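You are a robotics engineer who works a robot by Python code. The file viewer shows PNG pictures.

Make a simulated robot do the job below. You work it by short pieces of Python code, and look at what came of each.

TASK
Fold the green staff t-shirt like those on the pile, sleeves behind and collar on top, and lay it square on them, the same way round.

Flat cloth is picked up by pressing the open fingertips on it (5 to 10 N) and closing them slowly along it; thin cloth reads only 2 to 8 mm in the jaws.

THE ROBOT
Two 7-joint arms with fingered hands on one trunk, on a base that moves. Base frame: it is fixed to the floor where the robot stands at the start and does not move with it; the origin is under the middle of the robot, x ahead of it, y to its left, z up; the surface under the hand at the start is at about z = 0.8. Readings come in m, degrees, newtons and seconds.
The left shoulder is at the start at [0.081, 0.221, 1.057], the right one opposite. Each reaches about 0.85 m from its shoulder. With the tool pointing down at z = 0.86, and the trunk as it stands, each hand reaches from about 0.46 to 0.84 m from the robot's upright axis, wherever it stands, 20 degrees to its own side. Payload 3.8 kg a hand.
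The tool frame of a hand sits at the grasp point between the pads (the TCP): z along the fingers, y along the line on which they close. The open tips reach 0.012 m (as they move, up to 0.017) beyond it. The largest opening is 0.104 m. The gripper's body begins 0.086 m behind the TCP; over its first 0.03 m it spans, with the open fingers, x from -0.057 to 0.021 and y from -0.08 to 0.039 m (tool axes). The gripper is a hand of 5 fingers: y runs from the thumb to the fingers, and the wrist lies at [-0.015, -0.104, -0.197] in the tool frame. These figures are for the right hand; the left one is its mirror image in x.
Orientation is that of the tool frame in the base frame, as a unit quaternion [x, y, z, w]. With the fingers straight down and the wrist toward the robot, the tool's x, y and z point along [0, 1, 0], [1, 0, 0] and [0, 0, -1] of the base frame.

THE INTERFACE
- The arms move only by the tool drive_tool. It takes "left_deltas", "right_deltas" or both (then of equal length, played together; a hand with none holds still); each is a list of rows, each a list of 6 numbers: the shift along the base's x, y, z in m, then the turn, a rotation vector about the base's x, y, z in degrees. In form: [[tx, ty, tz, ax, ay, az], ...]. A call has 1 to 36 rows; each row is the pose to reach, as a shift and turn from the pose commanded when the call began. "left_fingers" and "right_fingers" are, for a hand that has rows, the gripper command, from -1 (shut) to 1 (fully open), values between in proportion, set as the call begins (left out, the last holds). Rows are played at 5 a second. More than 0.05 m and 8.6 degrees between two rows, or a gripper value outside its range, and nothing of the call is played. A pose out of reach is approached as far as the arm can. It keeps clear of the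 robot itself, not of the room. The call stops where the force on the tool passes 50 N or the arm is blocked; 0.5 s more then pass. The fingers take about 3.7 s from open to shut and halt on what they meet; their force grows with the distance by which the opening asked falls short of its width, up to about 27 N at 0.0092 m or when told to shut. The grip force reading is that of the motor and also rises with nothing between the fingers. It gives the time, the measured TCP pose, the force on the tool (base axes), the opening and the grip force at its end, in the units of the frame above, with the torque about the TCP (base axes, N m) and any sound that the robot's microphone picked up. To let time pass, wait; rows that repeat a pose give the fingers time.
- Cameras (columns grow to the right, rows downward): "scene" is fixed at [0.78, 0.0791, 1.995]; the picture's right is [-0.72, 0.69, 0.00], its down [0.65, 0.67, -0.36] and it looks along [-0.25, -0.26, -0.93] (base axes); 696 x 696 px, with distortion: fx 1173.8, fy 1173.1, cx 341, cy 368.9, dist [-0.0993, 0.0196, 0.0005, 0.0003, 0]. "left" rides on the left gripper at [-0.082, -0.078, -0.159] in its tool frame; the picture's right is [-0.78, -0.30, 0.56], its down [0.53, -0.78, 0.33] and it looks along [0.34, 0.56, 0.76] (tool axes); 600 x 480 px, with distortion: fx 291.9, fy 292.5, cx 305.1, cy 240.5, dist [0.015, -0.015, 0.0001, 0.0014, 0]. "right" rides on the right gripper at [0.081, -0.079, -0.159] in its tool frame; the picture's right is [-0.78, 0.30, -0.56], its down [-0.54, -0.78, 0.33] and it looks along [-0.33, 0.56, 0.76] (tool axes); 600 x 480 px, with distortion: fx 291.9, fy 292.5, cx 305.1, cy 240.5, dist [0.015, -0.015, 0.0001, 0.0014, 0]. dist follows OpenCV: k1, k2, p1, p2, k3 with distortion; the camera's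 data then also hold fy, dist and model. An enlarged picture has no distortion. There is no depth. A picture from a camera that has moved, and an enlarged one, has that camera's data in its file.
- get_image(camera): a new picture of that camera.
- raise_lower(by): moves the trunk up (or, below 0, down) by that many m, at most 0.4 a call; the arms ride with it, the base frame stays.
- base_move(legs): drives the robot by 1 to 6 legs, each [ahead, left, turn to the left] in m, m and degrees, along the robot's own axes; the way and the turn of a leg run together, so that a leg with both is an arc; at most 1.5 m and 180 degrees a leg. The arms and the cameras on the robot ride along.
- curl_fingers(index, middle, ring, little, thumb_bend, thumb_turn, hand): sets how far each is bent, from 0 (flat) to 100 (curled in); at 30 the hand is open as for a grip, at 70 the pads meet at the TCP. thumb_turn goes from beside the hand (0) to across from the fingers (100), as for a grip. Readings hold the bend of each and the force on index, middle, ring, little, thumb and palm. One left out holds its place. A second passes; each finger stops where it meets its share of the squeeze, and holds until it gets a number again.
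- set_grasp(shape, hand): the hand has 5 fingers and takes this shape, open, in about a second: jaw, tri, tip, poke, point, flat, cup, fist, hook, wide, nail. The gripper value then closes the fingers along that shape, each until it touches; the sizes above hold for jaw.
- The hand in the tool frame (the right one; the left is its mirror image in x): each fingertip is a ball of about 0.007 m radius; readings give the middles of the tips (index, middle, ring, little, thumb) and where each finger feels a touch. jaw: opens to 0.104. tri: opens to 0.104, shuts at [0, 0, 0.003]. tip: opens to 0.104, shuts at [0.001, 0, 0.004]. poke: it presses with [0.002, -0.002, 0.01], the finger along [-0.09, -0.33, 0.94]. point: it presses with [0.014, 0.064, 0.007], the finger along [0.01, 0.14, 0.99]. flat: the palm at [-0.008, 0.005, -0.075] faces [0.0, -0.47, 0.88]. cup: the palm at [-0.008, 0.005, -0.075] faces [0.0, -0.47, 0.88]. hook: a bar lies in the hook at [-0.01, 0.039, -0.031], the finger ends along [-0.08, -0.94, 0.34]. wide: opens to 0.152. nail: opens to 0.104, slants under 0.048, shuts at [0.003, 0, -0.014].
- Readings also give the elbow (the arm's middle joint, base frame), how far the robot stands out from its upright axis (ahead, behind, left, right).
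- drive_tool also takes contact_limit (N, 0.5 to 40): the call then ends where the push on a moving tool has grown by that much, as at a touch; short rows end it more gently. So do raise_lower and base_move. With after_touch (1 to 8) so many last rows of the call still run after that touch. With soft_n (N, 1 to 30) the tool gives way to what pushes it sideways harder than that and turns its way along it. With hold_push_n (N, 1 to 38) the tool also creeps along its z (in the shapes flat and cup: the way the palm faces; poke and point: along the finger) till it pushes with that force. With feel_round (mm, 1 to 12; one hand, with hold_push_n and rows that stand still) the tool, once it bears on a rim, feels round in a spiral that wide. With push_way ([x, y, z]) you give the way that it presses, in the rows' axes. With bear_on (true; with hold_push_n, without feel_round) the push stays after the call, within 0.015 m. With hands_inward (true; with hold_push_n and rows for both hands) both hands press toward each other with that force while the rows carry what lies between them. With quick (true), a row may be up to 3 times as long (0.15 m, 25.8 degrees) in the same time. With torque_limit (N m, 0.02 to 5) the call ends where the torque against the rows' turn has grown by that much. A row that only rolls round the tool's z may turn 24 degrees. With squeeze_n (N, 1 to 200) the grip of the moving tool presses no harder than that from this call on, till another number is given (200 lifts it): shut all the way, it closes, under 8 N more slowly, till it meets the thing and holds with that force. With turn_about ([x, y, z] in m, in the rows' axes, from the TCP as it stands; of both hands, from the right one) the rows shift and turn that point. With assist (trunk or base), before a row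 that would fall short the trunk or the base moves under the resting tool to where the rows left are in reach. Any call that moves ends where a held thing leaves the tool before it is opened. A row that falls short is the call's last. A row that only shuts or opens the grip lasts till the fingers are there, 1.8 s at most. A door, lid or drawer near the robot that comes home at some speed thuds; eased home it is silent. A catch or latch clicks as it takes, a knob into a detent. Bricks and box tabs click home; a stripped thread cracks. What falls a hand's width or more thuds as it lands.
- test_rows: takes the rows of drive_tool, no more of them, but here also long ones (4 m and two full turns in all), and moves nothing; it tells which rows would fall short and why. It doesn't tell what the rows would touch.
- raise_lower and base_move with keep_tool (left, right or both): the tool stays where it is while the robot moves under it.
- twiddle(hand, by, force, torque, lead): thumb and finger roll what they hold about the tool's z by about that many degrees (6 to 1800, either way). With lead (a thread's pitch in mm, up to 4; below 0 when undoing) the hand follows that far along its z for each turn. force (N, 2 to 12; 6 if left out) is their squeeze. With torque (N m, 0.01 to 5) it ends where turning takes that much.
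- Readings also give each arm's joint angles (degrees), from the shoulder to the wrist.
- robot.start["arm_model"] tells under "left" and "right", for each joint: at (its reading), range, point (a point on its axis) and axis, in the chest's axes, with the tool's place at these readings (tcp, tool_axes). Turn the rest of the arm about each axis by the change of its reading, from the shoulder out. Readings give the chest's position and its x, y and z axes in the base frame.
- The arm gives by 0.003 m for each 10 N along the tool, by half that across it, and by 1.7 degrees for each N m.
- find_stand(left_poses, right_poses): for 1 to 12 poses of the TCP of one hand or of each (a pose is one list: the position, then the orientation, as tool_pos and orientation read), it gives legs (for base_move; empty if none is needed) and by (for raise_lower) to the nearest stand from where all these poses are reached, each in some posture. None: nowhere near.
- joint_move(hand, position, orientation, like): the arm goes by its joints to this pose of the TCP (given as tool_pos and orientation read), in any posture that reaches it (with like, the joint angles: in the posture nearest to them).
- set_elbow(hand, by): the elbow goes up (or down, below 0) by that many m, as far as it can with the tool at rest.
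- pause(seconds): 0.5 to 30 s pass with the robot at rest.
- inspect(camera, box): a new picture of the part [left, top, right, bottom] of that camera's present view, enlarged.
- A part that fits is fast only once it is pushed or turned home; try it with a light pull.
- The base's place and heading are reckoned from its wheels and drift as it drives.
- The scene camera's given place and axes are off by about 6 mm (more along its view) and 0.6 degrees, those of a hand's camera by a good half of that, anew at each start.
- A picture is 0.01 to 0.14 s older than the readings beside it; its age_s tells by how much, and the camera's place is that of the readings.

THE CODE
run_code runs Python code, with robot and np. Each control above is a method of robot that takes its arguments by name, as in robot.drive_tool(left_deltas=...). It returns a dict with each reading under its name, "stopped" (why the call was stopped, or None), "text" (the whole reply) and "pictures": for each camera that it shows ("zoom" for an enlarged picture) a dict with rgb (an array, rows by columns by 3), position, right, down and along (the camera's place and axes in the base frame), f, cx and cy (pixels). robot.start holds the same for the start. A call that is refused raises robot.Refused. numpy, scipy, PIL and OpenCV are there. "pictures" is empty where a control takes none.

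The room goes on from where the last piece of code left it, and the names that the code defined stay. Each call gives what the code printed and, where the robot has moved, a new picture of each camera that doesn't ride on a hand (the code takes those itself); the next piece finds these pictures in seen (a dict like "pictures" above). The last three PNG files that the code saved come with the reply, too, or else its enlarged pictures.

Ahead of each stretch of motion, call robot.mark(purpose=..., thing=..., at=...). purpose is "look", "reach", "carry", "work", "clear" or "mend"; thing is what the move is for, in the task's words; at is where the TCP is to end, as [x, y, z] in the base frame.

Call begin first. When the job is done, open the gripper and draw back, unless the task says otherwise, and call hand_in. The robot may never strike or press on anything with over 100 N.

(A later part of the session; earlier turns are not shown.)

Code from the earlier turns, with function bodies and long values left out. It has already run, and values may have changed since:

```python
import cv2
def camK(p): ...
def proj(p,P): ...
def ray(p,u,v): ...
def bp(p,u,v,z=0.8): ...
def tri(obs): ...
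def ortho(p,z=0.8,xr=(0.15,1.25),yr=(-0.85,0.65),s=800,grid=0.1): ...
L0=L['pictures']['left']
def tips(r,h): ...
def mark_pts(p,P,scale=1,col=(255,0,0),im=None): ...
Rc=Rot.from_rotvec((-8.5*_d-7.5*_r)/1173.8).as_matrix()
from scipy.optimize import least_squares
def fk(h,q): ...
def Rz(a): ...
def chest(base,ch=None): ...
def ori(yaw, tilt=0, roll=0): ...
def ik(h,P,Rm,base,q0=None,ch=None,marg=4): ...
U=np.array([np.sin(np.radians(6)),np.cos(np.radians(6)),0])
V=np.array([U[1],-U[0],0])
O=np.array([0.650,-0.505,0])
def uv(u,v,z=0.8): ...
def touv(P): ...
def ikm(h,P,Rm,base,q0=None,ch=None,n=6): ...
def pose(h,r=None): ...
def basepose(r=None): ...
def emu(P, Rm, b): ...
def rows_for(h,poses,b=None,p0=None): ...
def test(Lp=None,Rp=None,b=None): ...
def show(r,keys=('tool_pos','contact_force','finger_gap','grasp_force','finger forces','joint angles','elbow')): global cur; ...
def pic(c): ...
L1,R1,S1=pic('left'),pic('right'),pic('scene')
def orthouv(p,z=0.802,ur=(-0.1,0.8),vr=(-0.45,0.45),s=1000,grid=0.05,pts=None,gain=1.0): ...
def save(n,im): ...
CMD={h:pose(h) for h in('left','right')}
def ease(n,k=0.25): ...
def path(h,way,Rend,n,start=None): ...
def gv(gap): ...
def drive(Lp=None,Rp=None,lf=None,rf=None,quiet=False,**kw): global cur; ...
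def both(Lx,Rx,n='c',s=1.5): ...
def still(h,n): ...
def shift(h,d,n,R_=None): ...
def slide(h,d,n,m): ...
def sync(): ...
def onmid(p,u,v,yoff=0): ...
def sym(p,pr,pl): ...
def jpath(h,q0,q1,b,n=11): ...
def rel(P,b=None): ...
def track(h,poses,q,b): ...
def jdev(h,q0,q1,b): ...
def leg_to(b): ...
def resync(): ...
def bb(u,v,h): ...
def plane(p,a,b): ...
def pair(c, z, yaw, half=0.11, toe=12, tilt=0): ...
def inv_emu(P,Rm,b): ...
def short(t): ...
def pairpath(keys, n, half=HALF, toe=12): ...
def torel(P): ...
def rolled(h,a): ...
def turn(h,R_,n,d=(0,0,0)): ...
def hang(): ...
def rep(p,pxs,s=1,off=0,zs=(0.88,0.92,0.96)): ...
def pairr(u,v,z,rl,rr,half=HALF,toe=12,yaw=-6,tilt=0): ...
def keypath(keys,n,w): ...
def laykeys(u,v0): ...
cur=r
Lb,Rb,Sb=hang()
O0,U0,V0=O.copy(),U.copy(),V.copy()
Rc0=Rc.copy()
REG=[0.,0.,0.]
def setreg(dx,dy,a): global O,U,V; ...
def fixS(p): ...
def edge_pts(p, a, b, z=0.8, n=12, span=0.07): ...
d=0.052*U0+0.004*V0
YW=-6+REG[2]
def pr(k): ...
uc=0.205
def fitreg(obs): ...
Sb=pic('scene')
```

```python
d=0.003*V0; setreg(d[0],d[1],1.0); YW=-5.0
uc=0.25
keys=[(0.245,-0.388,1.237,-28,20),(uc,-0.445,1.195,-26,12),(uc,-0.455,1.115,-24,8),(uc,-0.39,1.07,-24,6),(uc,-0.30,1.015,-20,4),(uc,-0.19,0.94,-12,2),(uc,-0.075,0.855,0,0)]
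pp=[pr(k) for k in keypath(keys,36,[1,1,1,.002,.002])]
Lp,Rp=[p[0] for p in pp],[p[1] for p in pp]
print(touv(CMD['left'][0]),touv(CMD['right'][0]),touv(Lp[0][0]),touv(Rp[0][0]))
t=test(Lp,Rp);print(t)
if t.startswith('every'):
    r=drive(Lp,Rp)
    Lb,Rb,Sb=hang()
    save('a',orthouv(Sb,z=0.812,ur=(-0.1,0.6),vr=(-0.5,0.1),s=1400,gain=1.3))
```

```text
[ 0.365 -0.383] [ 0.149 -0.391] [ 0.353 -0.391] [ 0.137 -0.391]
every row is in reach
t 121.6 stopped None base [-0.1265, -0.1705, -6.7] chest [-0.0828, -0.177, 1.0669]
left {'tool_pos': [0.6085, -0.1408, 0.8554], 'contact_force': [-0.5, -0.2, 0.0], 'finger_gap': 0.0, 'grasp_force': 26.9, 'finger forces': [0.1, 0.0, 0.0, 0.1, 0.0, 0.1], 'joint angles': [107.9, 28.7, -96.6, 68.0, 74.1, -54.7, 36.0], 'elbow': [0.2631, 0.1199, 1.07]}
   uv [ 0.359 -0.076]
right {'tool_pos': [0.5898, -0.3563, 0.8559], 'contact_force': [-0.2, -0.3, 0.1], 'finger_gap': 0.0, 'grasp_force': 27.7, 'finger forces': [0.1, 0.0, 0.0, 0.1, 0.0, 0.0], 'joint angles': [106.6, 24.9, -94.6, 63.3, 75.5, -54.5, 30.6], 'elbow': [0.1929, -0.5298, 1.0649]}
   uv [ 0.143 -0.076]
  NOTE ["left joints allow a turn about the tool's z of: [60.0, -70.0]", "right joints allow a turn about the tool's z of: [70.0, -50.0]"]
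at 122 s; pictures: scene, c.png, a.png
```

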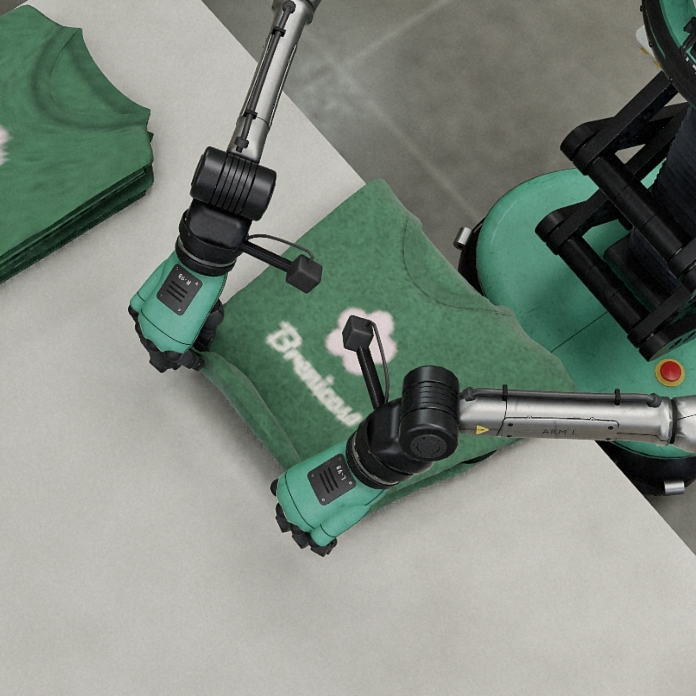

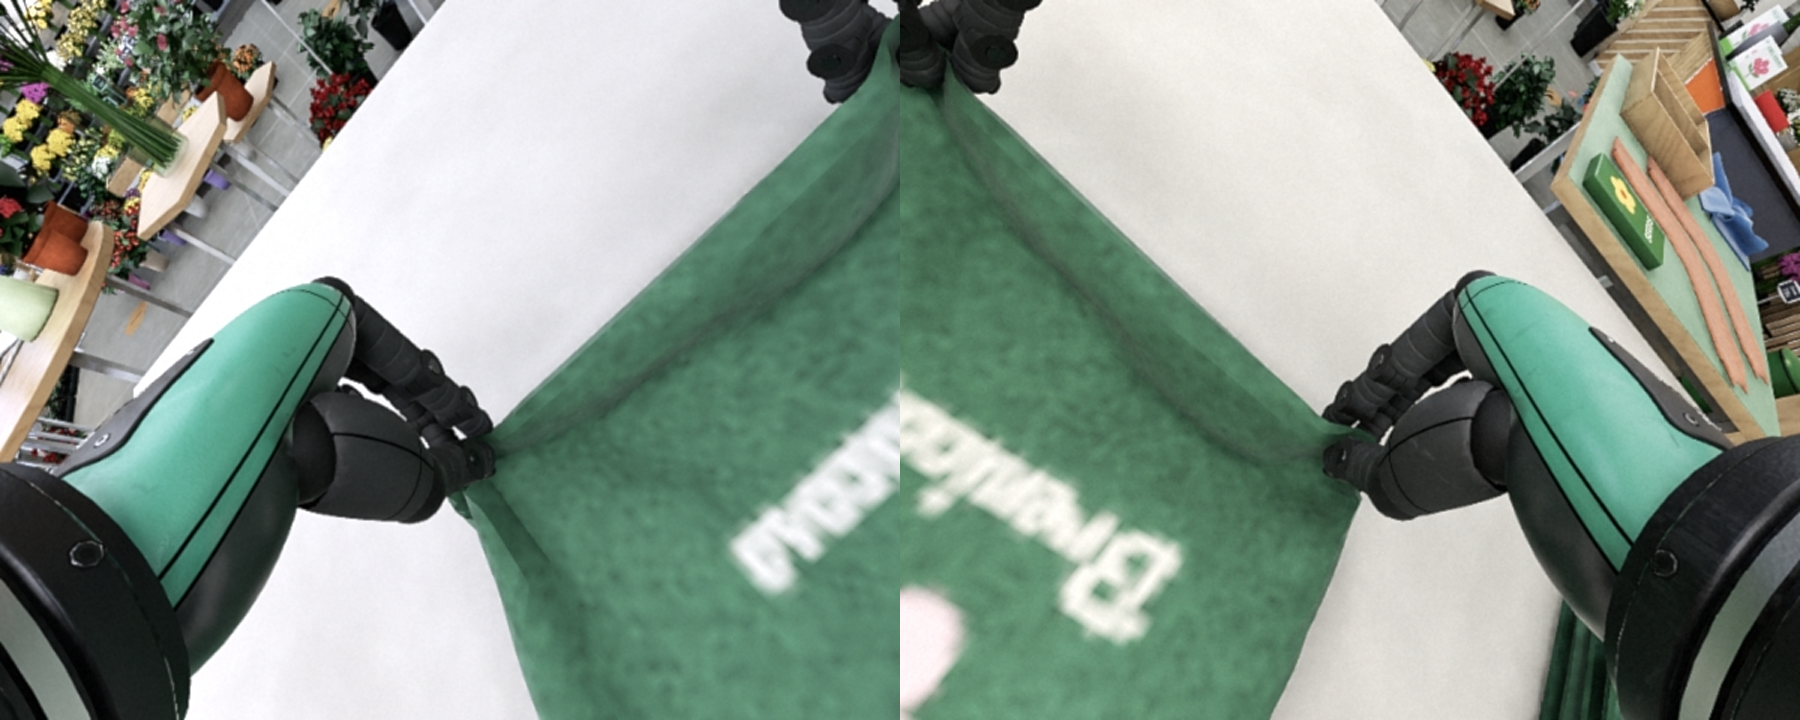

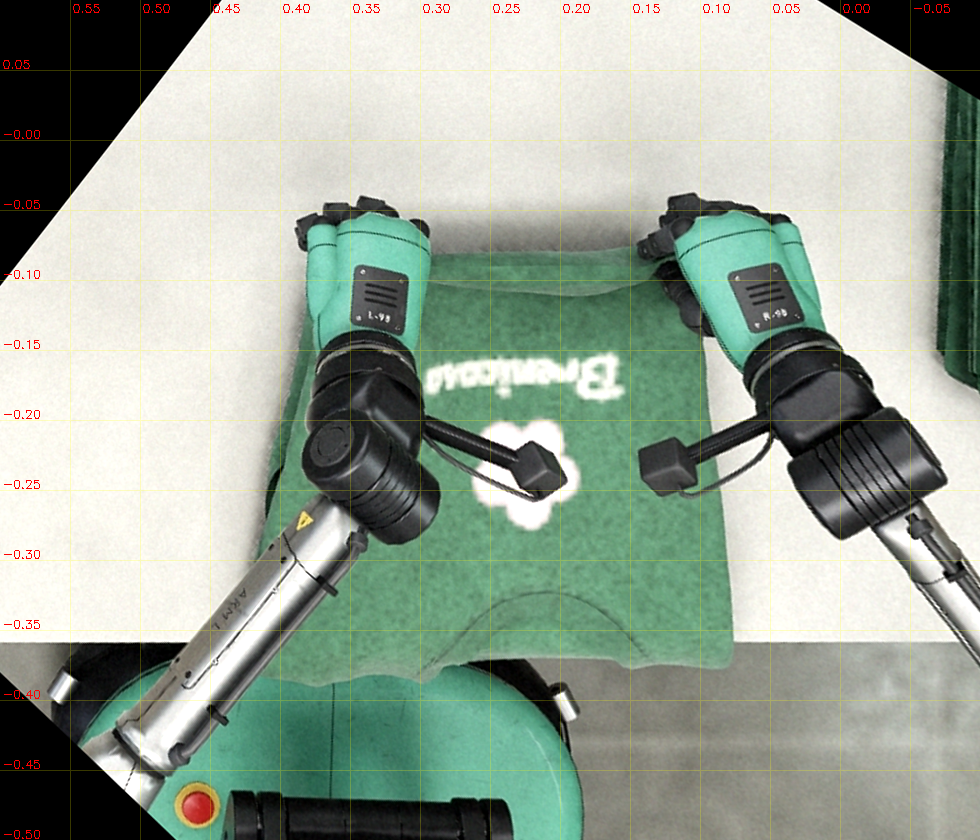

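```python
pp=[pr(k) for k in keypath([(uc,-0.075,0.855,0,0),(uc,-0.042,0.832,0,0)],5,[1,1,1,.002,.002])]
r=drive([p[0] for p in pp],[p[1] for p in pp],quiet=True)
seq=((.002,0),(.004,0),(.007,-.001),(.011,-.002),(.016,-.002),(.020,0),(.023,.008),(.022,.025),(.014,.05),(-.005,.08),(-.035,.105),(-.07,.125),(-.10,.135),(-.115,.14))
pp=[pr((uc,-0.042+d,0.832+z,0,0)) for d,z in seq]
Lp,Rp=[p[0] for p in pp],[p[1] for p in pp]
t=test(Lp,Rp);print(t)
if t.startswith('every'):
    r=drive(Lp,Rp,gv(0.046),gv(0.046))
    Lb,Rb,Sb=hang()
    save('a',orthouv(Sb,z=0.815,ur=(-0.1,0.6),vr=(-0.5,0.1),s=1400,gain=1.3))
```

```text
NOTE ["left joints allow a turn about the tool's z of: [40.0, -60.0]", "right joints allow a turn about the tool's z of: [50.0, -30.0]"]
every row is in reach
t 127.8 stopped None base [-0.1265, -0.1705, -6.7] chest [-0.0834, -0.1768, 1.0679]
left {'tool_pos': [0.5267, -0.1342, 0.9729], 'contact_force': [0.0, 0.2, 0.3], 'finger_gap': 0.0464, 'grasp_force': 0.1, 'finger forces': [0.0, 0.0, 0.0, 0.1, 0.1, 0.0], 'joint angles': [120.4, 39.4, -93.2, 90.3, 77.2, -69.1, 44.2], 'elbow': [0.234, 0.172, 1.1239]}
   uv [ 0.359 -0.158]
right {'tool_pos': [0.5086, -0.3493, 0.9727], 'contact_force': [-0.1, -0.4, 0.2], 'finger_gap': 0.0466, 'grasp_force': 0.1, 'finger forces': [0.0, 0.0, 0.0, 0.0, 0.0, 0.1], 'joint angles': [120.0, 36.8, -93.2, 86.8, 79.6, -67.4, 39.8], 'elbow': [0.151, -0.58, 1.125]}
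   uv [ 0.143 -0.157]
  NOTE ["left joints allow a turn about the tool's z of: [100.0, -110.0]", "right joints allow a turn about the tool's z of: [110.0, -90.0]"]
at 128 s; pictures: scene, c.png, a.png
```

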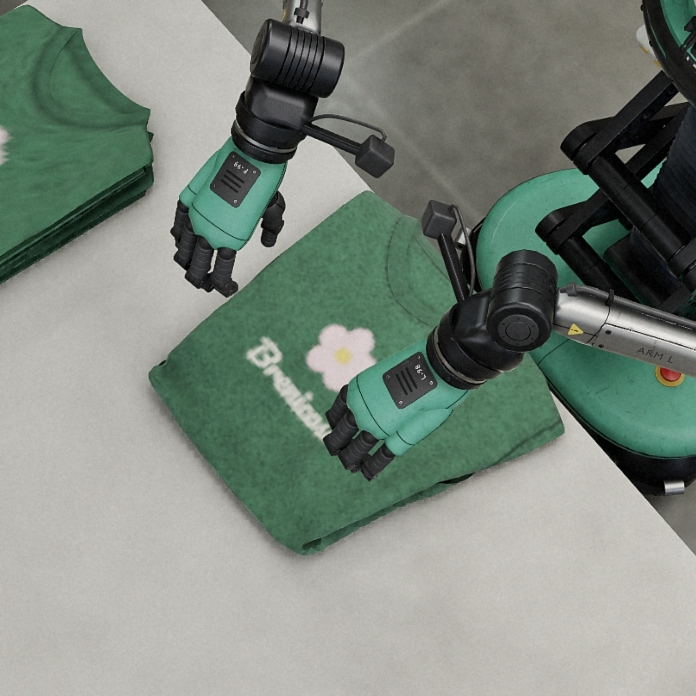

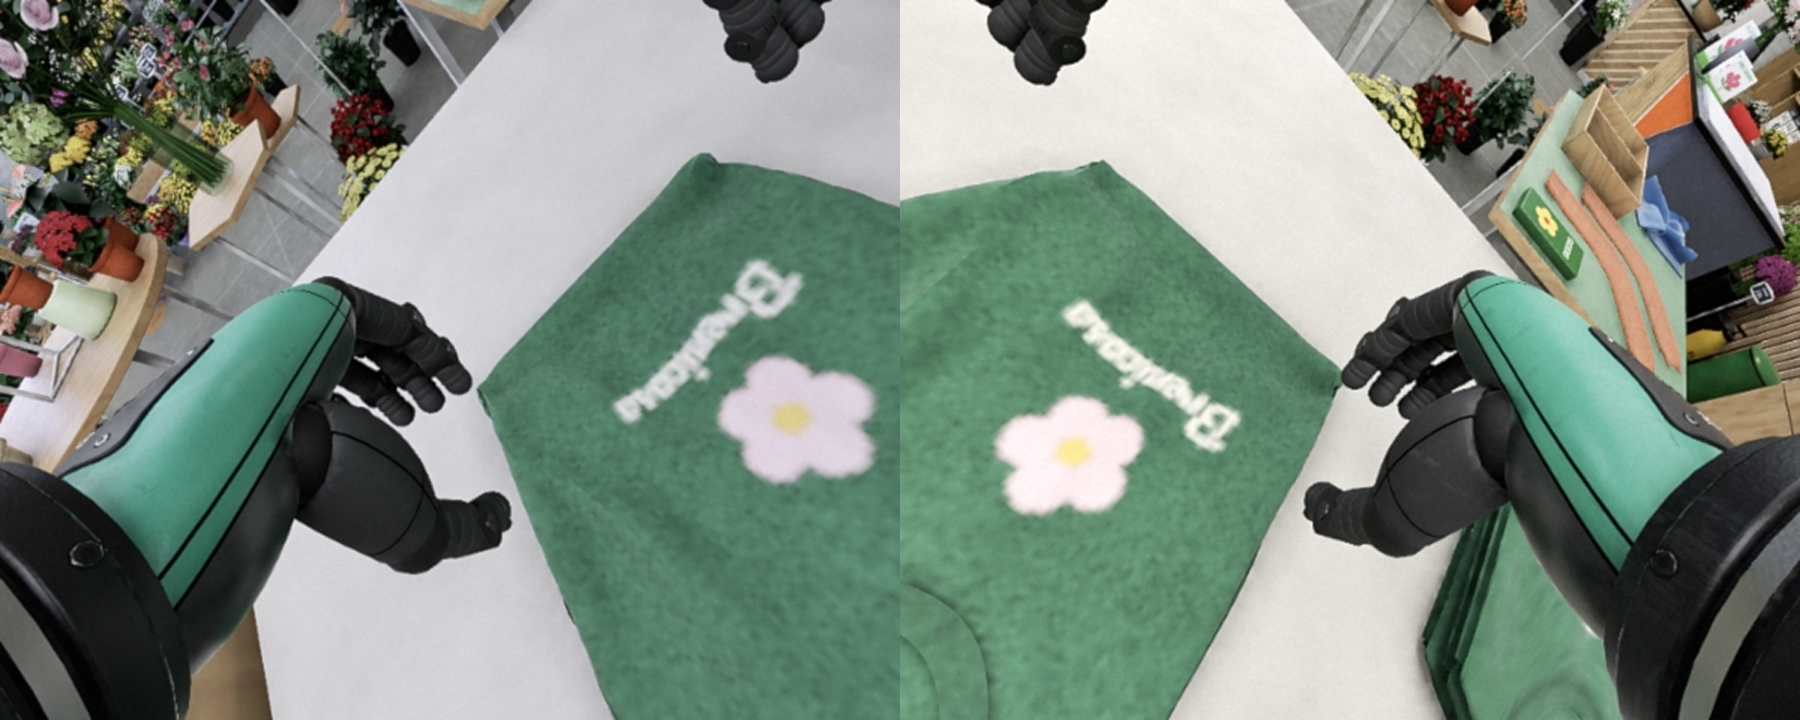

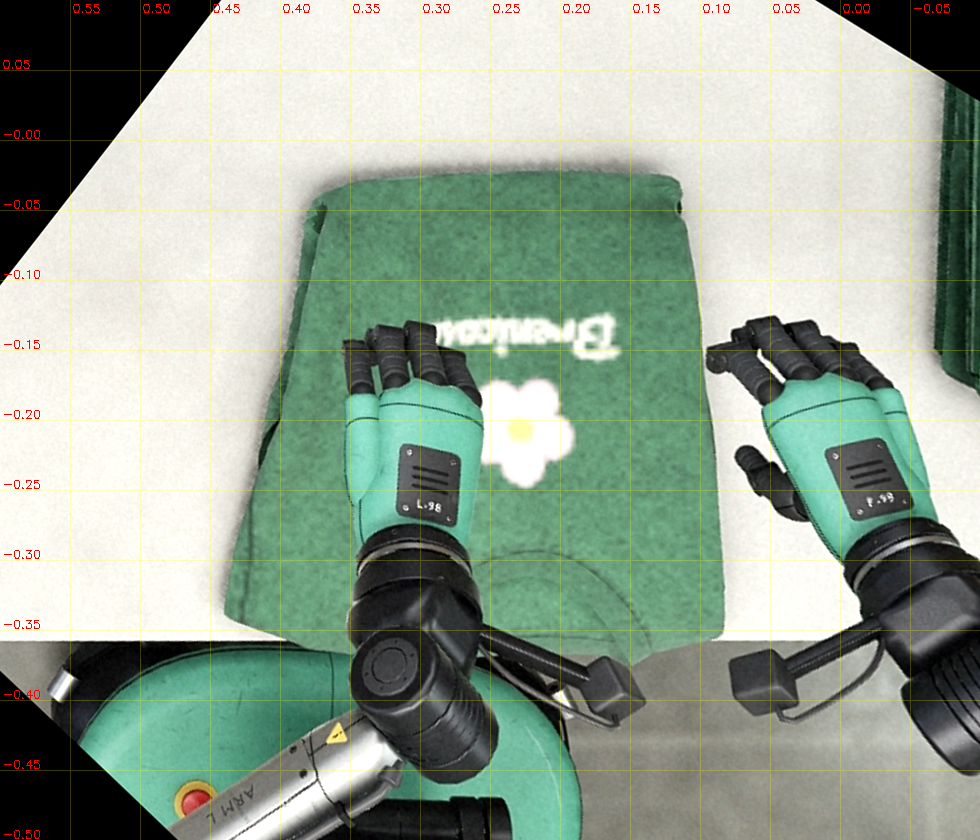

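```python
def oy(y,t=0,r_=0): return ori(y+REG[2],t,r_)
Lp=path('left',[uv(0.405,-0.30,0.94),uv(0.41,-0.345,0.88)],oy(-6),10)
Rp=path('right',[uv(0.12,-0.30,0.94),uv(0.115,-0.35,0.88)],oy(-6),10)
t=test(Lp,Rp);print(t)
if t.startswith('every'):
    robot.mark(purpose='mend',thing='shoulders of the green t-shirt, to open its top half',at=uv(0.41,-0.33,0.815).tolist())
    r=drive(Lp,Rp)
    Lb,Rb,Sb=hang()
    zl=robot.inspect(camera='left',box=[280,120,600,400])['pictures']['zoom'];zr=robot.inspect(camera='right',box=[0,120,320,400])['pictures']['zoom']
    both(zl,zr,'d',1.5)
    save('a',orthouv(Sb,z=0.815,ur=(-0.1,0.6),vr=(-0.5,0.1),s=1400,gain=1.3))
```

```text
every row is in reach
t 131.0 stopped None base [-0.1265, -0.1705, -6.7] chest [-0.0829, -0.177, 1.0666]
left {'tool_pos': [0.3449, -0.0654, 0.8797], 'contact_force': [-0.2, 0.3, 0.1], 'finger_gap': 0.0464, 'grasp_force': 0.1, 'finger forces': [0.0, 0.0, 0.0, 0.0, 0.1, 0.0], 'joint angles': [117.6, 66.5, -99.0, 139.3, 59.8, -78.9, 78.1], 'elbow': [0.1522, 0.2761, 1.085]}
   uv [ 0.411 -0.345]
right {'tool_pos': [0.3139, -0.3597, 0.8809], 'contact_force': [0.1, -0.5, 0.3], 'finger_gap': 0.0466, 'grasp_force': 0.1, 'finger forces': [0.1, 0.0, 0.0, 0.0, 0.0, 0.0], 'joint angles': [118.4, 61.1, -99.5, 137.5, 60.2, -77.9, 78.6], 'elbow': [0.062, -0.66, 1.0921]}
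   uv [ 0.116 -0.35 ]
  NOTE ["left joints allow a turn about the tool's z of: [240.0, -100.0]", "right joints allow a turn about the tool's z of: [100.0, -230.0]"]
at 131 s; pictures: scene, c.png, d.png, a.png
```

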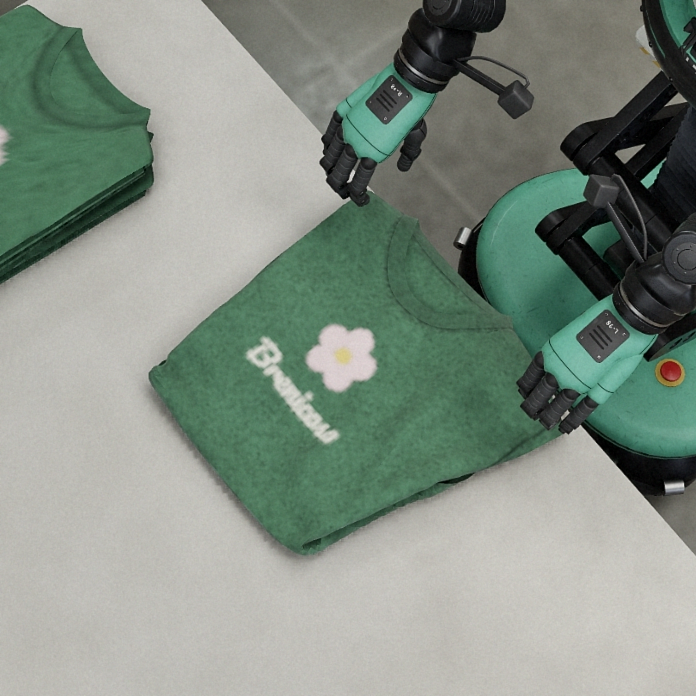

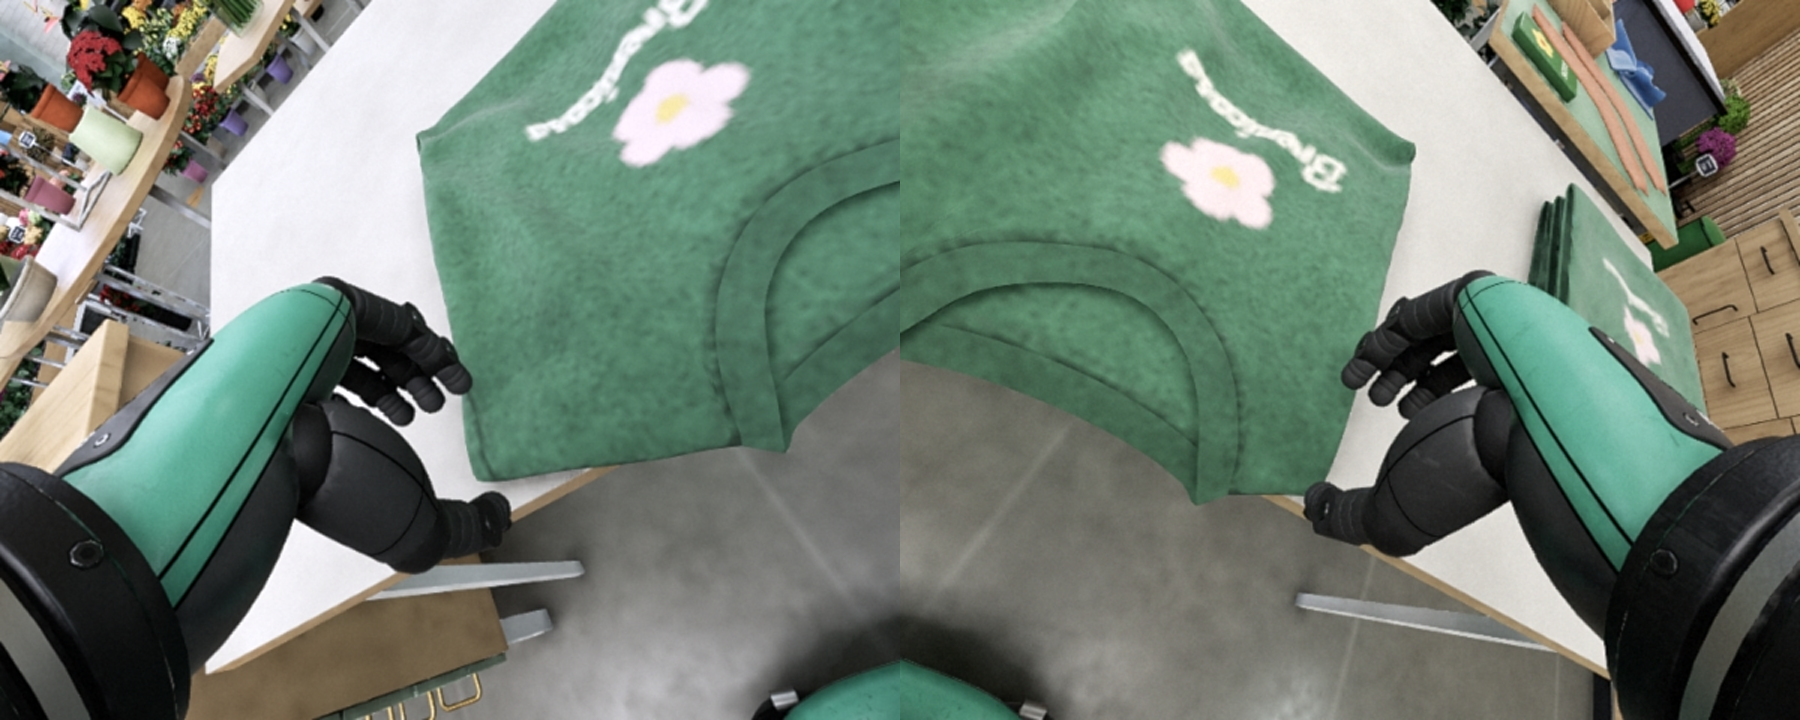

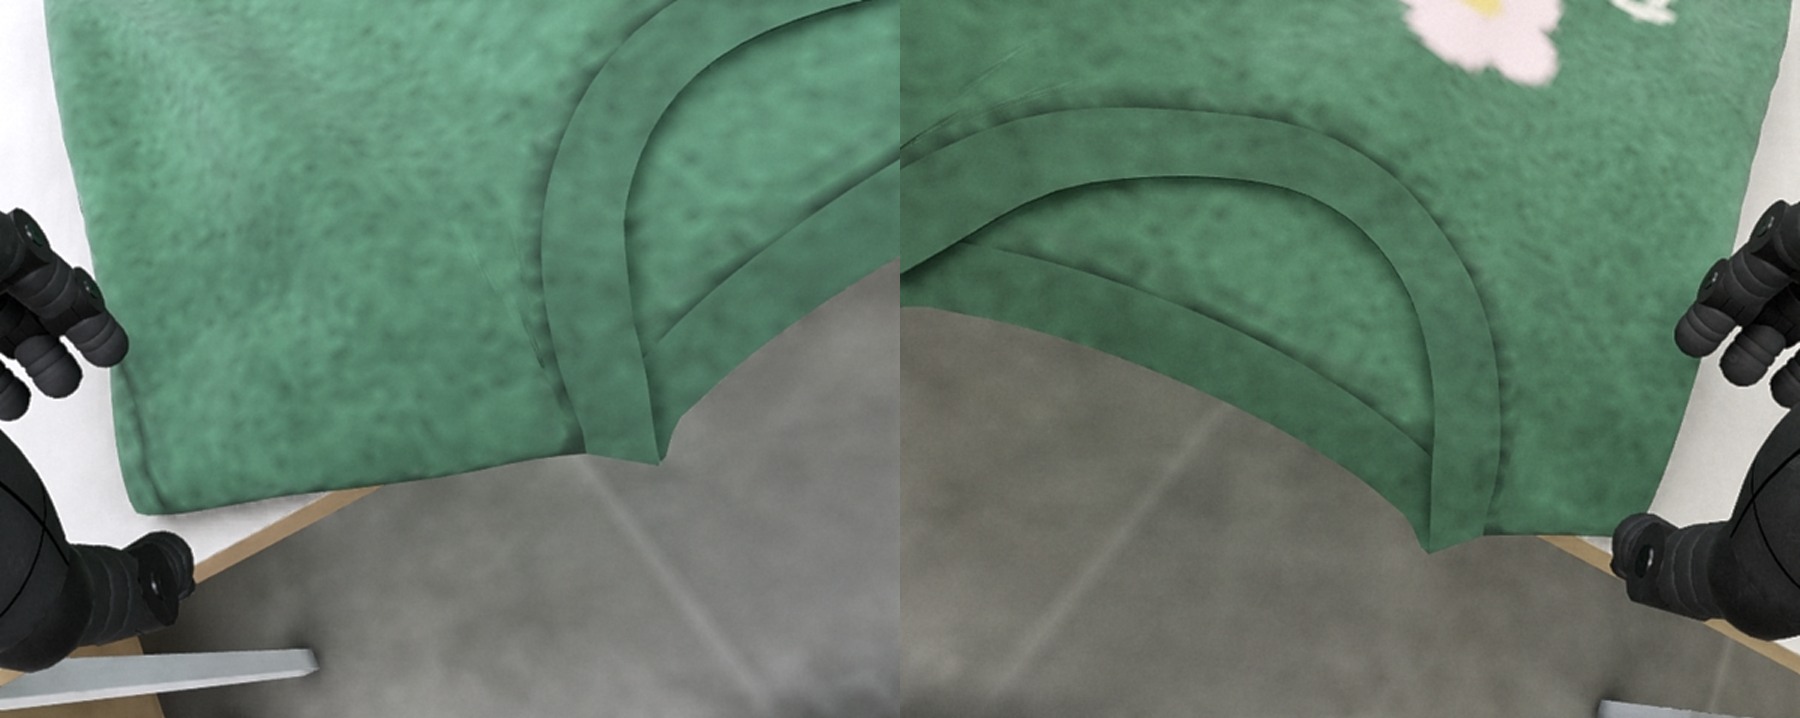

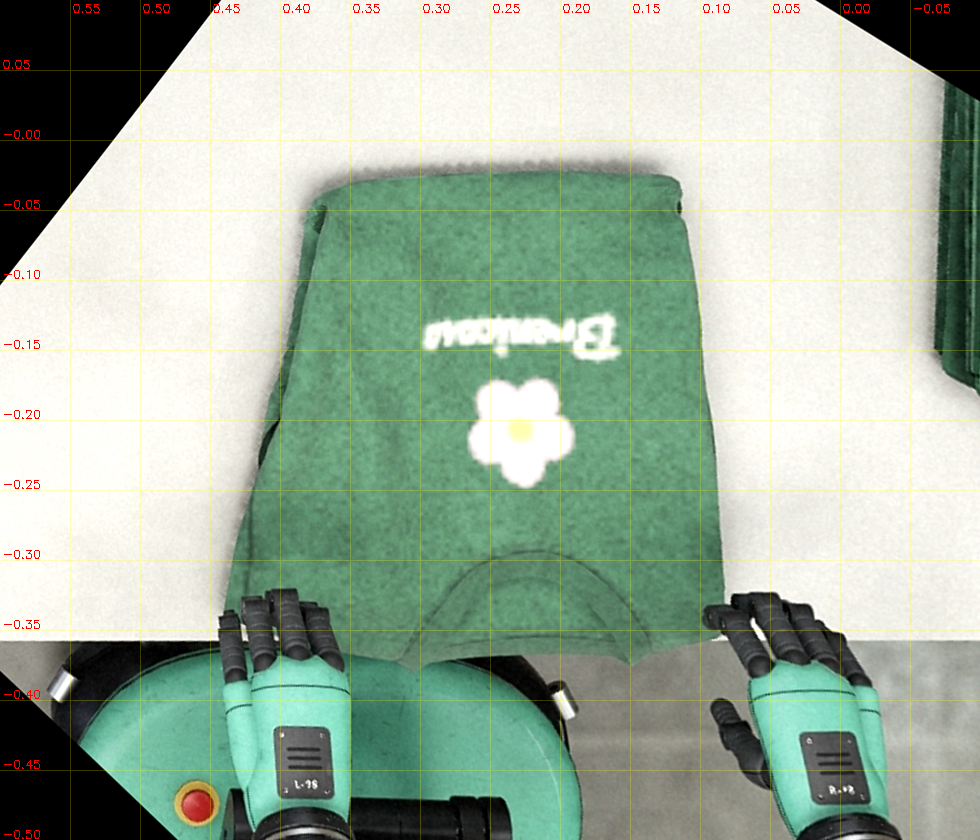

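```python
zs=fixS(robot.inspect(camera='scene',box=[390,370,590,570])['pictures']['zoom'])
save('a',cv2.resize(np.clip(zs['rgb']*1.6,0,255).astype(np.uint8),None,fx=1.5,fy=1.5,interpolation=cv2.INTER_CUBIC))
def sweep(pa,pb,ur,vr,zs_,s=1000,win=21):
    def g(p,z):
        im=orthouv(p,z=z,ur=ur,vr=vr,s=s,grid=0).astype(np.float32)[...,1]
        return cv2.GaussianBlur(im,(0,0),1.2)-cv2.GaussianBlur(im,(0,0),5)
    sc=[]
    for z in zs_:
        A,Bq=g(pa,z),g(pb,z); bx=lambda x:cv2.boxFilter(x,-1,(win,win))
        sc.append(bx(A*Bq)/np.sqrt(bx(A*A)*bx(Bq*Bq)+1e-3))
    sc=np.array(sc); return np.array(zs_)[sc.argmax(0)],sc.max(0)
import matplotlib; matplotlib.use('Agg'); import matplotlib.pyplot as plt
def hmap(pa,pb,ur,vr,zr=(0.79,0.86),n='b',thr=0.35):
    H,C=sweep(pa,pb,ur,vr,np.arange(zr[0],zr[1],0.002)); H=np.where(C>thr,H,np.nan)
    plt.figure(figsize=(10,8)); plt.imshow(H,extent=(ur[1],ur[0],vr[0],vr[1]),cmap='turbo',vmin=zr[0],vmax=zr[1]); plt.colorbar(); plt.grid(alpha=.3); plt.tight_layout(); plt.savefig(n+'.png',dpi=90); plt.close(); return H
H=hmap(Lb,Rb,(0.03,0.5),(-0.42,0.02))
```

```text
Traceback (most recent call last):
  File "code63", line 13, in <module>
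    import matplotlib; matplotlib.use('Agg'); import matplotlib.pyplot as plt
    ^^^^^^^^^^^^^^^^^
ModuleNotFoundError: No module named 'matplotlib'
at 131 s; pictures: a.png
```

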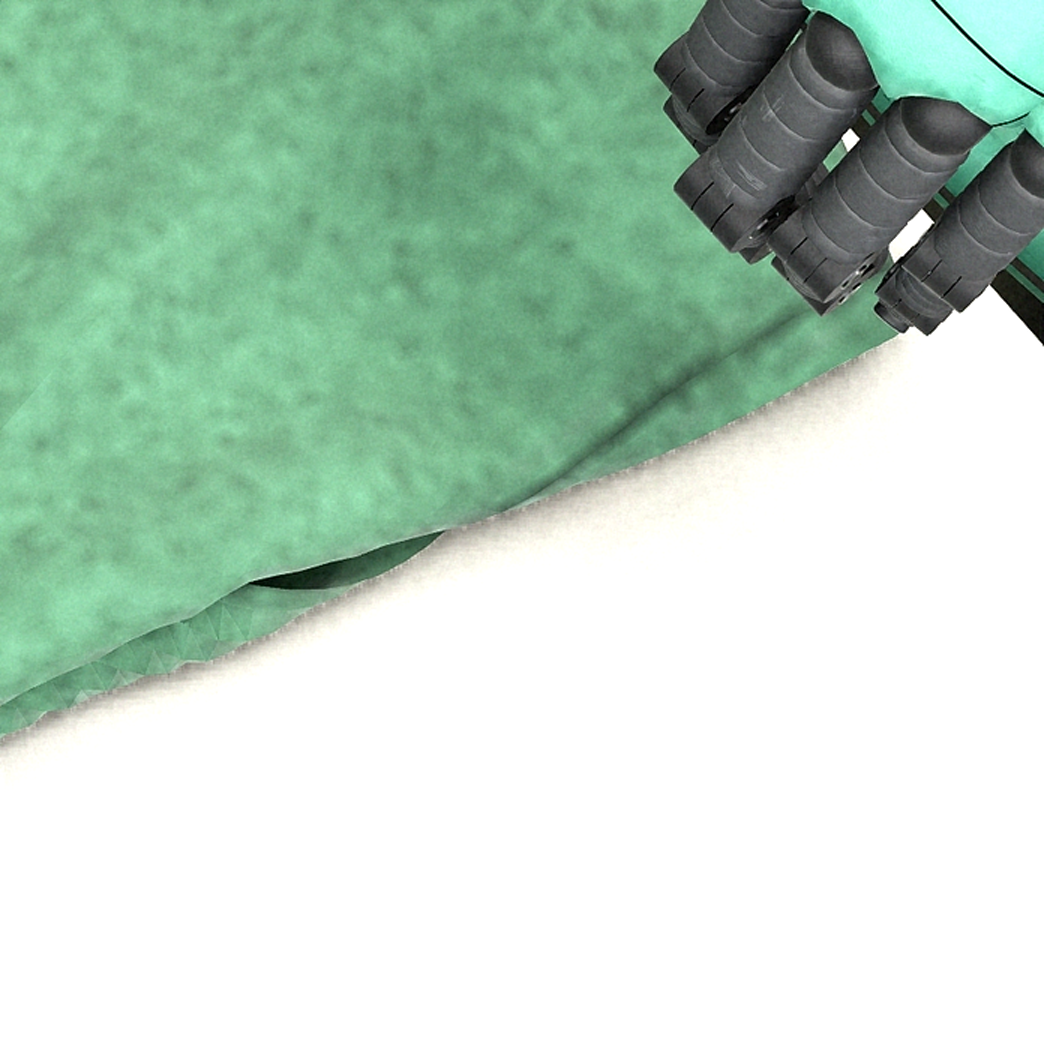

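```python
def hmap(pa,pb,ur,vr,zr=(0.79,0.86),n='b',thr=0.35,s=1000):
    H,C=sweep(pa,pb,ur,vr,np.arange(zr[0],zr[1],0.002),s=s)
    im=cv2.applyColorMap(np.clip((H-zr[0])/(zr[1]-zr[0])*255,0,255).astype(np.uint8),cv2.COLORMAP_TURBO)[...,::-1].copy(); im[C<thr]=0
    im=cv2.resize(im,None,fx=2,fy=2,interpolation=cv2.INTER_NEAREST)
    for u in np.arange(np.ceil(ur[0]/.04)*.04,ur[1],.04):
        cv2.putText(im,f'{u:.2f}',(int((ur[1]-u)*s*2)-14,12),0,0.4,(255,255,255),1)
        for v in np.arange(np.ceil(vr[0]/.04)*.04,vr[1],.04):
            i,j=int((vr[1]-v)*s),int((ur[1]-u)*s)
            cv2.putText(im,f'{v:.2f}',(0,i*2+4),0,0.4,(255,255,255),1)
            if 0<=i<H.shape[0] and 0<=j<H.shape[1] and C[i,j]>thr: cv2.putText(im,f'{(H[i,j]-0.8)*1000:.0f}',(j*2-8,i*2+4),0,0.45,(0,0,0),1)
    save(n,im); return H
H=hmap(Lb,Rb,(0.03,0.5),(-0.42,0.02),n='b')
H=hmap(Lb,Sb,(0.03,0.5),(-0.42,0.02),n='c',zr=(0.78,0.87))
```

```text
at 131 s; pictures: b.png, c.png
```

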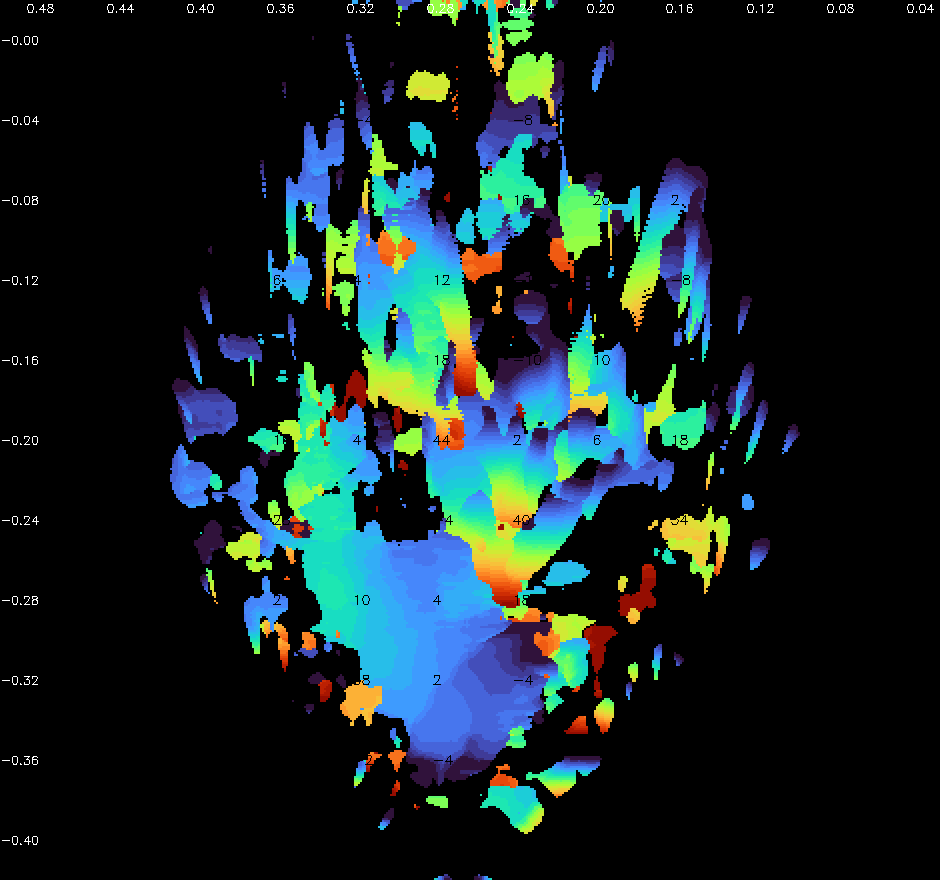

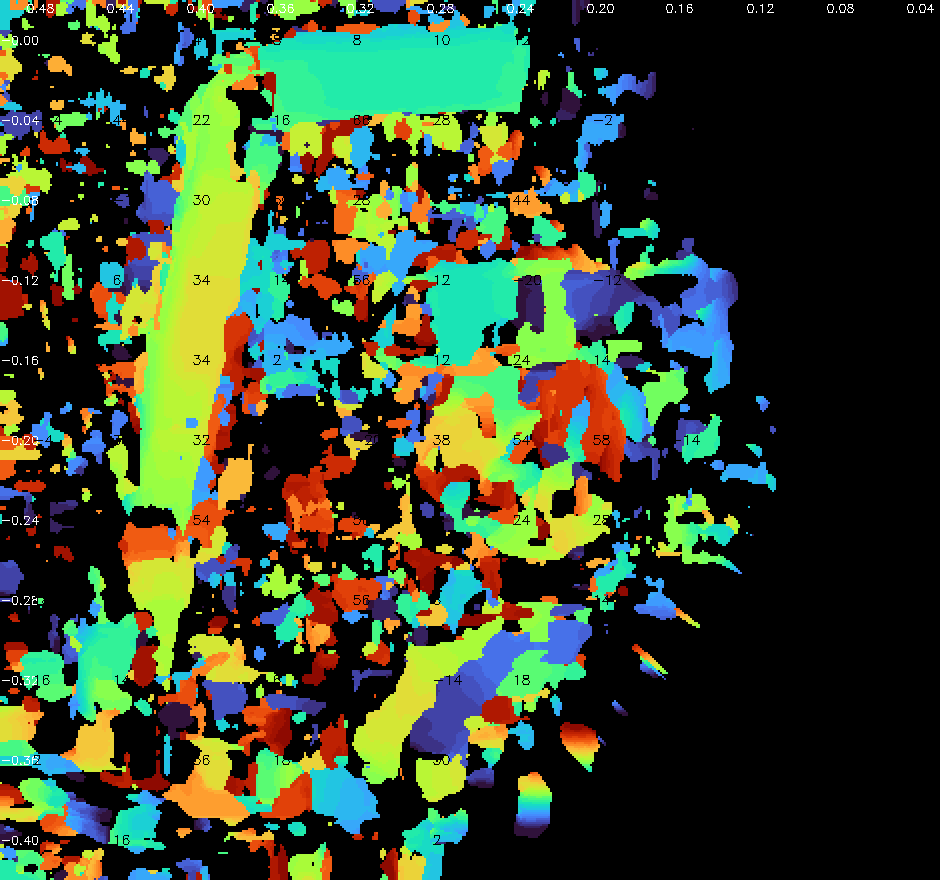

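```python
Lp=path('left',[uv(0.417,-0.329,0.828)],oy(-26),6)
t=test(Lp+[(uv(0.417,-0.329,0.808),oy(-26))],None);print(t)
if t.startswith('every'):
    r=drive(Lp,None,gv(0.03),None,quiet=True)
    Lb=pic('left'); tl=tips(r,'left')
    save('a',orthouv(Lb,z=0.806,ur=(0.25,0.55),vr=(-0.45,-0.15),s=2500,pts=tl)); print([touv(p).tolist() for p in tl])
```

```text
every row is in reach
  NOTE ["left joints allow a turn about the tool's z of: [210.0, -120.0]"]
[[0.406, -0.31], [0.422, -0.304], [0.436, -0.298], [0.45, -0.29], [0.427, -0.351]]
at 133 s; pictures: scene, a.png
```

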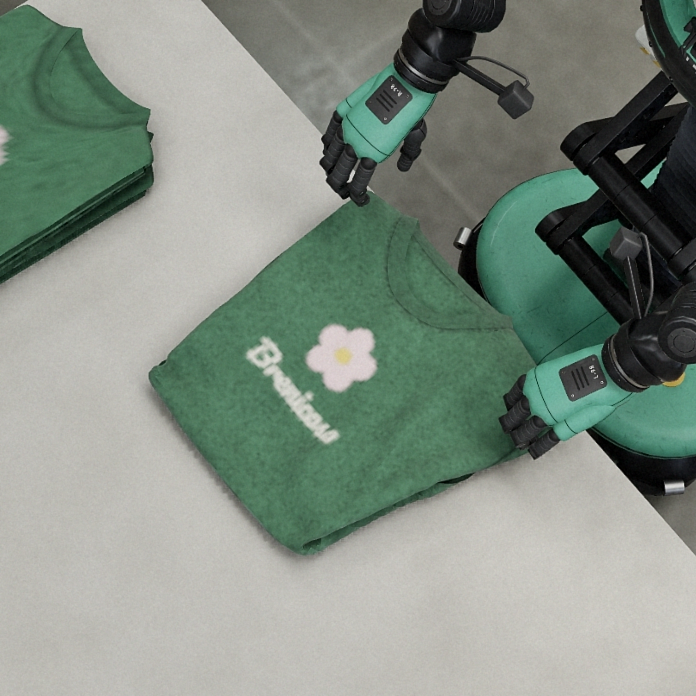

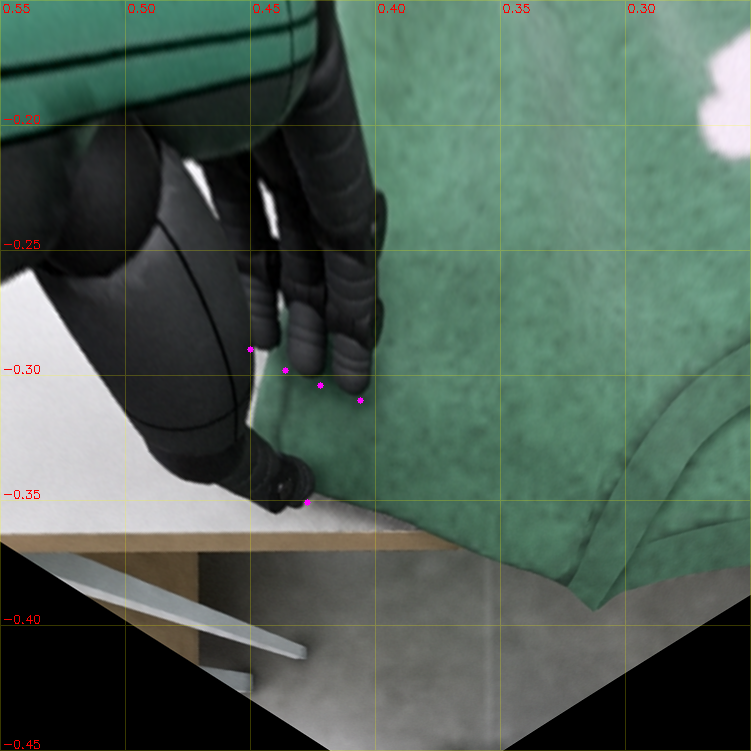

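```python
RL_=oy(-26)
r=drive(slide('left',[0,0,-0.003],2,5),None,hold_push_n=6)
CMD['left']=(CMD['left'][0],RL_)
r=drive(slide('left',0.008*RL_[:,1],5,4),None,-1,None,hold_push_n=6)
CMD['left']=(CMD['left'][0]-[0,0,0.002],RL_)
r=drive(path('left',[uv(0.412,-0.312,0.86),uv(0.405,-0.275,0.915)],oy(-20),8),None)
Lb,Rb,Sb=hang()
```

```text
t 134.2 stopped None base [-0.1265, -0.1705, -6.7] chest [-0.0836, -0.1768, 1.0673]
left {'tool_pos': [0.3618, -0.0607, 0.8146], 'contact_force': [-0.3, -0.2, 4.7], 'finger_gap': 0.0302, 'grasp_force': 0.0, 'finger forces': [0.1, 0.0, 0.0, 0.1, 0.0, 0.0], 'joint angles': [110.6, 72.0, -105.8, 134.2, 54.1, -56.7, 55.4], 'elbow': [0.13, 0.291, 1.062]}
   uv [ 0.418 -0.329]
right {'tool_pos': [0.3134, -0.3598, 0.881], 'contact_force': [0.0, -0.4, 0.2], 'finger_gap': 0.0466, 'grasp_force': 0.0, 'finger forces': [0.0, 0.0, 0.1, 0.0, 0.1, 0.0], 'joint angles': [118.3, 61.1, -99.5, 137.4, 60.1, -77.8, 78.6], 'elbow': [0.062, -0.66, 1.0931]}
   uv [ 0.115 -0.351]
  NOTE ["left joints allow a turn about the tool's z of: [210.0, -120.0]"]
t 136.5 stopped None base [-0.1265, -0.1705, -6.7] chest [-0.0834, -0.1768, 1.0672]
left {'tool_pos': [0.3694, -0.0642, 0.8156], 'contact_force': [0.6, -0.5, 5.5], 'finger_gap': 0.0, 'grasp_force': 27.1, 'finger forces': [0.0, 0.0, 0.1, 0.0, 0.0, 0.0], 'joint angles': [110.5, 70.5, -105.3, 132.6, 54.8, -56.7, 55.2], 'elbow': [0.1371, 0.287, 1.063]}
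   uv [ 0.415 -0.321]
right {'tool_pos': [0.3135, -0.3598, 0.8811], 'contact_force': [0.2, -0.6, 0.1], 'finger_gap': 0.0466, 'grasp_force': 0.0, 'finger forces': [0.0, 0.1, 0.1, 0.1, 0.1, 0.1], 'joint angles': [118.3, 61.1, -99.5, 137.4, 60.2, -77.8, 78.6], 'elbow': [0.062, -0.66, 1.0931]}
   uv [ 0.115 -0.351]
  NOTE ["left joints allow a turn about the tool's z of: [210.0, -120.0]"]
t 138.6 stopped None base [-0.1265, -0.1705, -6.7] chest [-0.0826, -0.177, 1.0661]
left {'tool_pos': [0.4133, -0.0775, 0.9148], 'contact_force': [-0.1, -0.1, -0.3], 'finger_gap': 0.0, 'grasp_force': 27.1, 'finger forces': [0.1, 0.0, 0.0, 0.0, 0.1, 0.0], 'joint angles': [120.6, 62.3, -97.4, 123.0, 71.2, -67.8, 53.4], 'elbow': [0.166, 0.262, 1.097]}
   uv [ 0.405 -0.276]
right {'tool_pos': [0.3137, -0.3597, 0.8811], 'contact_force': [0.1, -0.2, 0.1], 'finger_gap': 0.0466, 'grasp_force': 0.0, 'finger forces': [0.1, 0.0, 0.0, 0.1, 0.1, 0.1], 'joint angles': [118.5, 61.1, -99.3, 137.5, 60.4, -78.0, 78.6], 'elbow': [0.0621, -0.66, 1.092]}
   uv [ 0.115 -0.351]
  NOTE ["left joints allow a turn about the tool's z of: [200.0, -150.0]"]
at 139 s; pictures: scene, c.png
```

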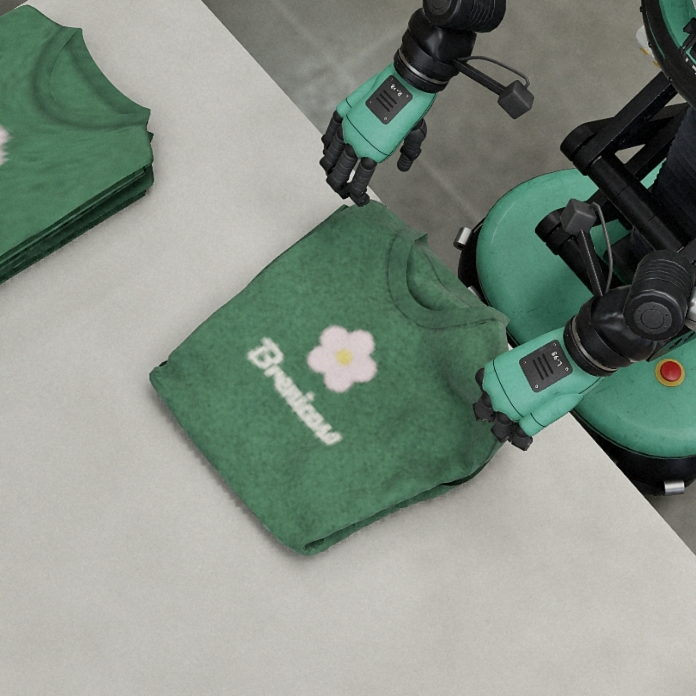

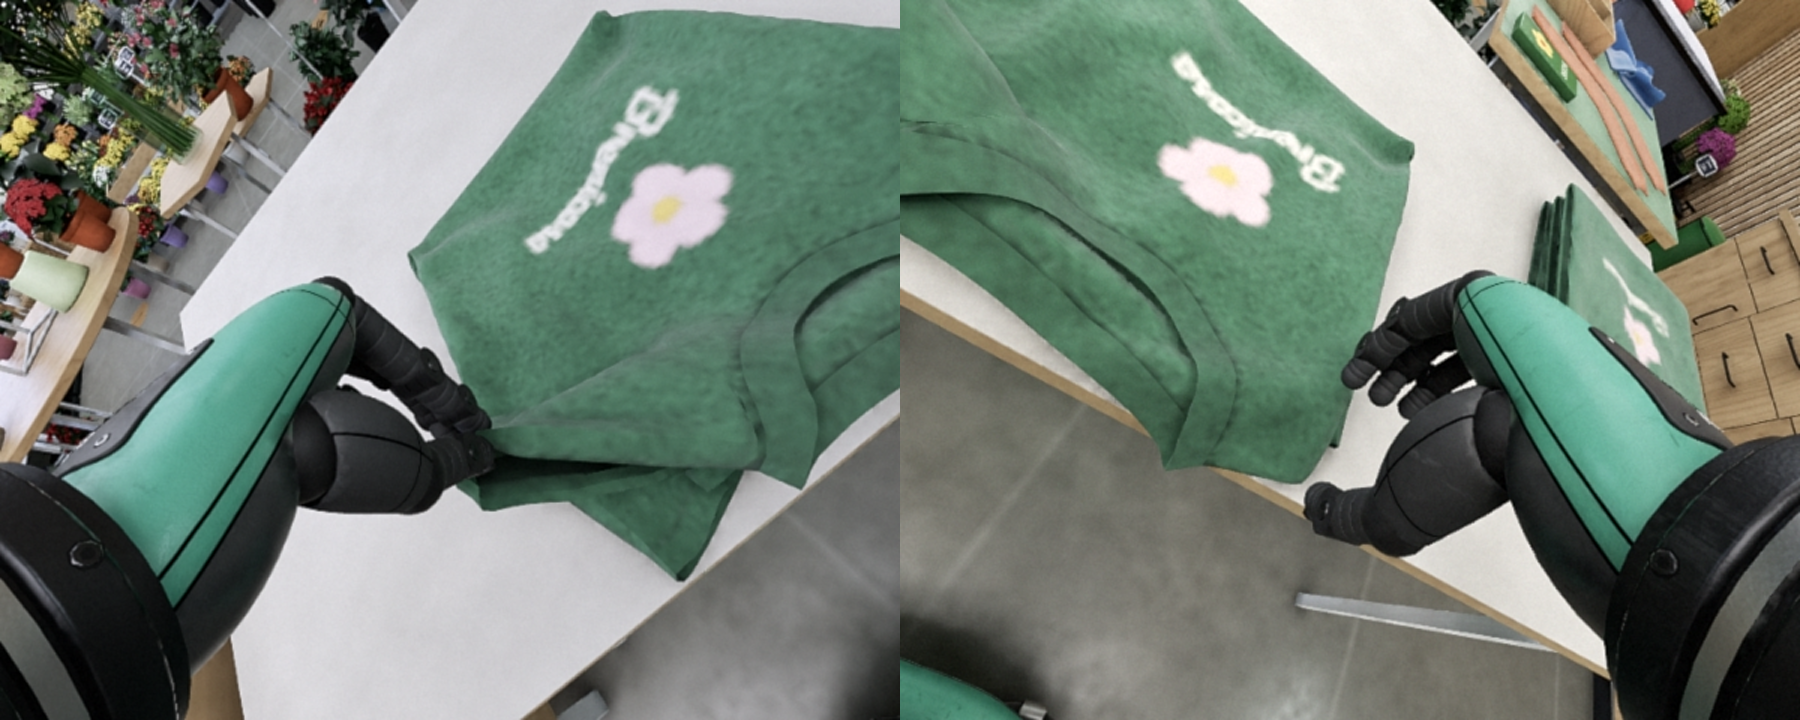

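```python
zr=robot.inspect(camera='right',box=[150,220,330,364])['pictures']['zoom']
zl=robot.inspect(camera='left',box=[280,230,560,420])['pictures']['zoom']
both(zl,zr,'d',1.5)
save('a',np.hstack([orthouv(Lb,z=0.804,ur=(0.2,0.5),vr=(-0.45,-0.15),s=2500),orthouv(Rb,z=0.806,ur=(0.0,0.3),vr=(-0.45,-0.15),s=2500)]))
```

```text
at 139 s; pictures: d.png, a.png
```

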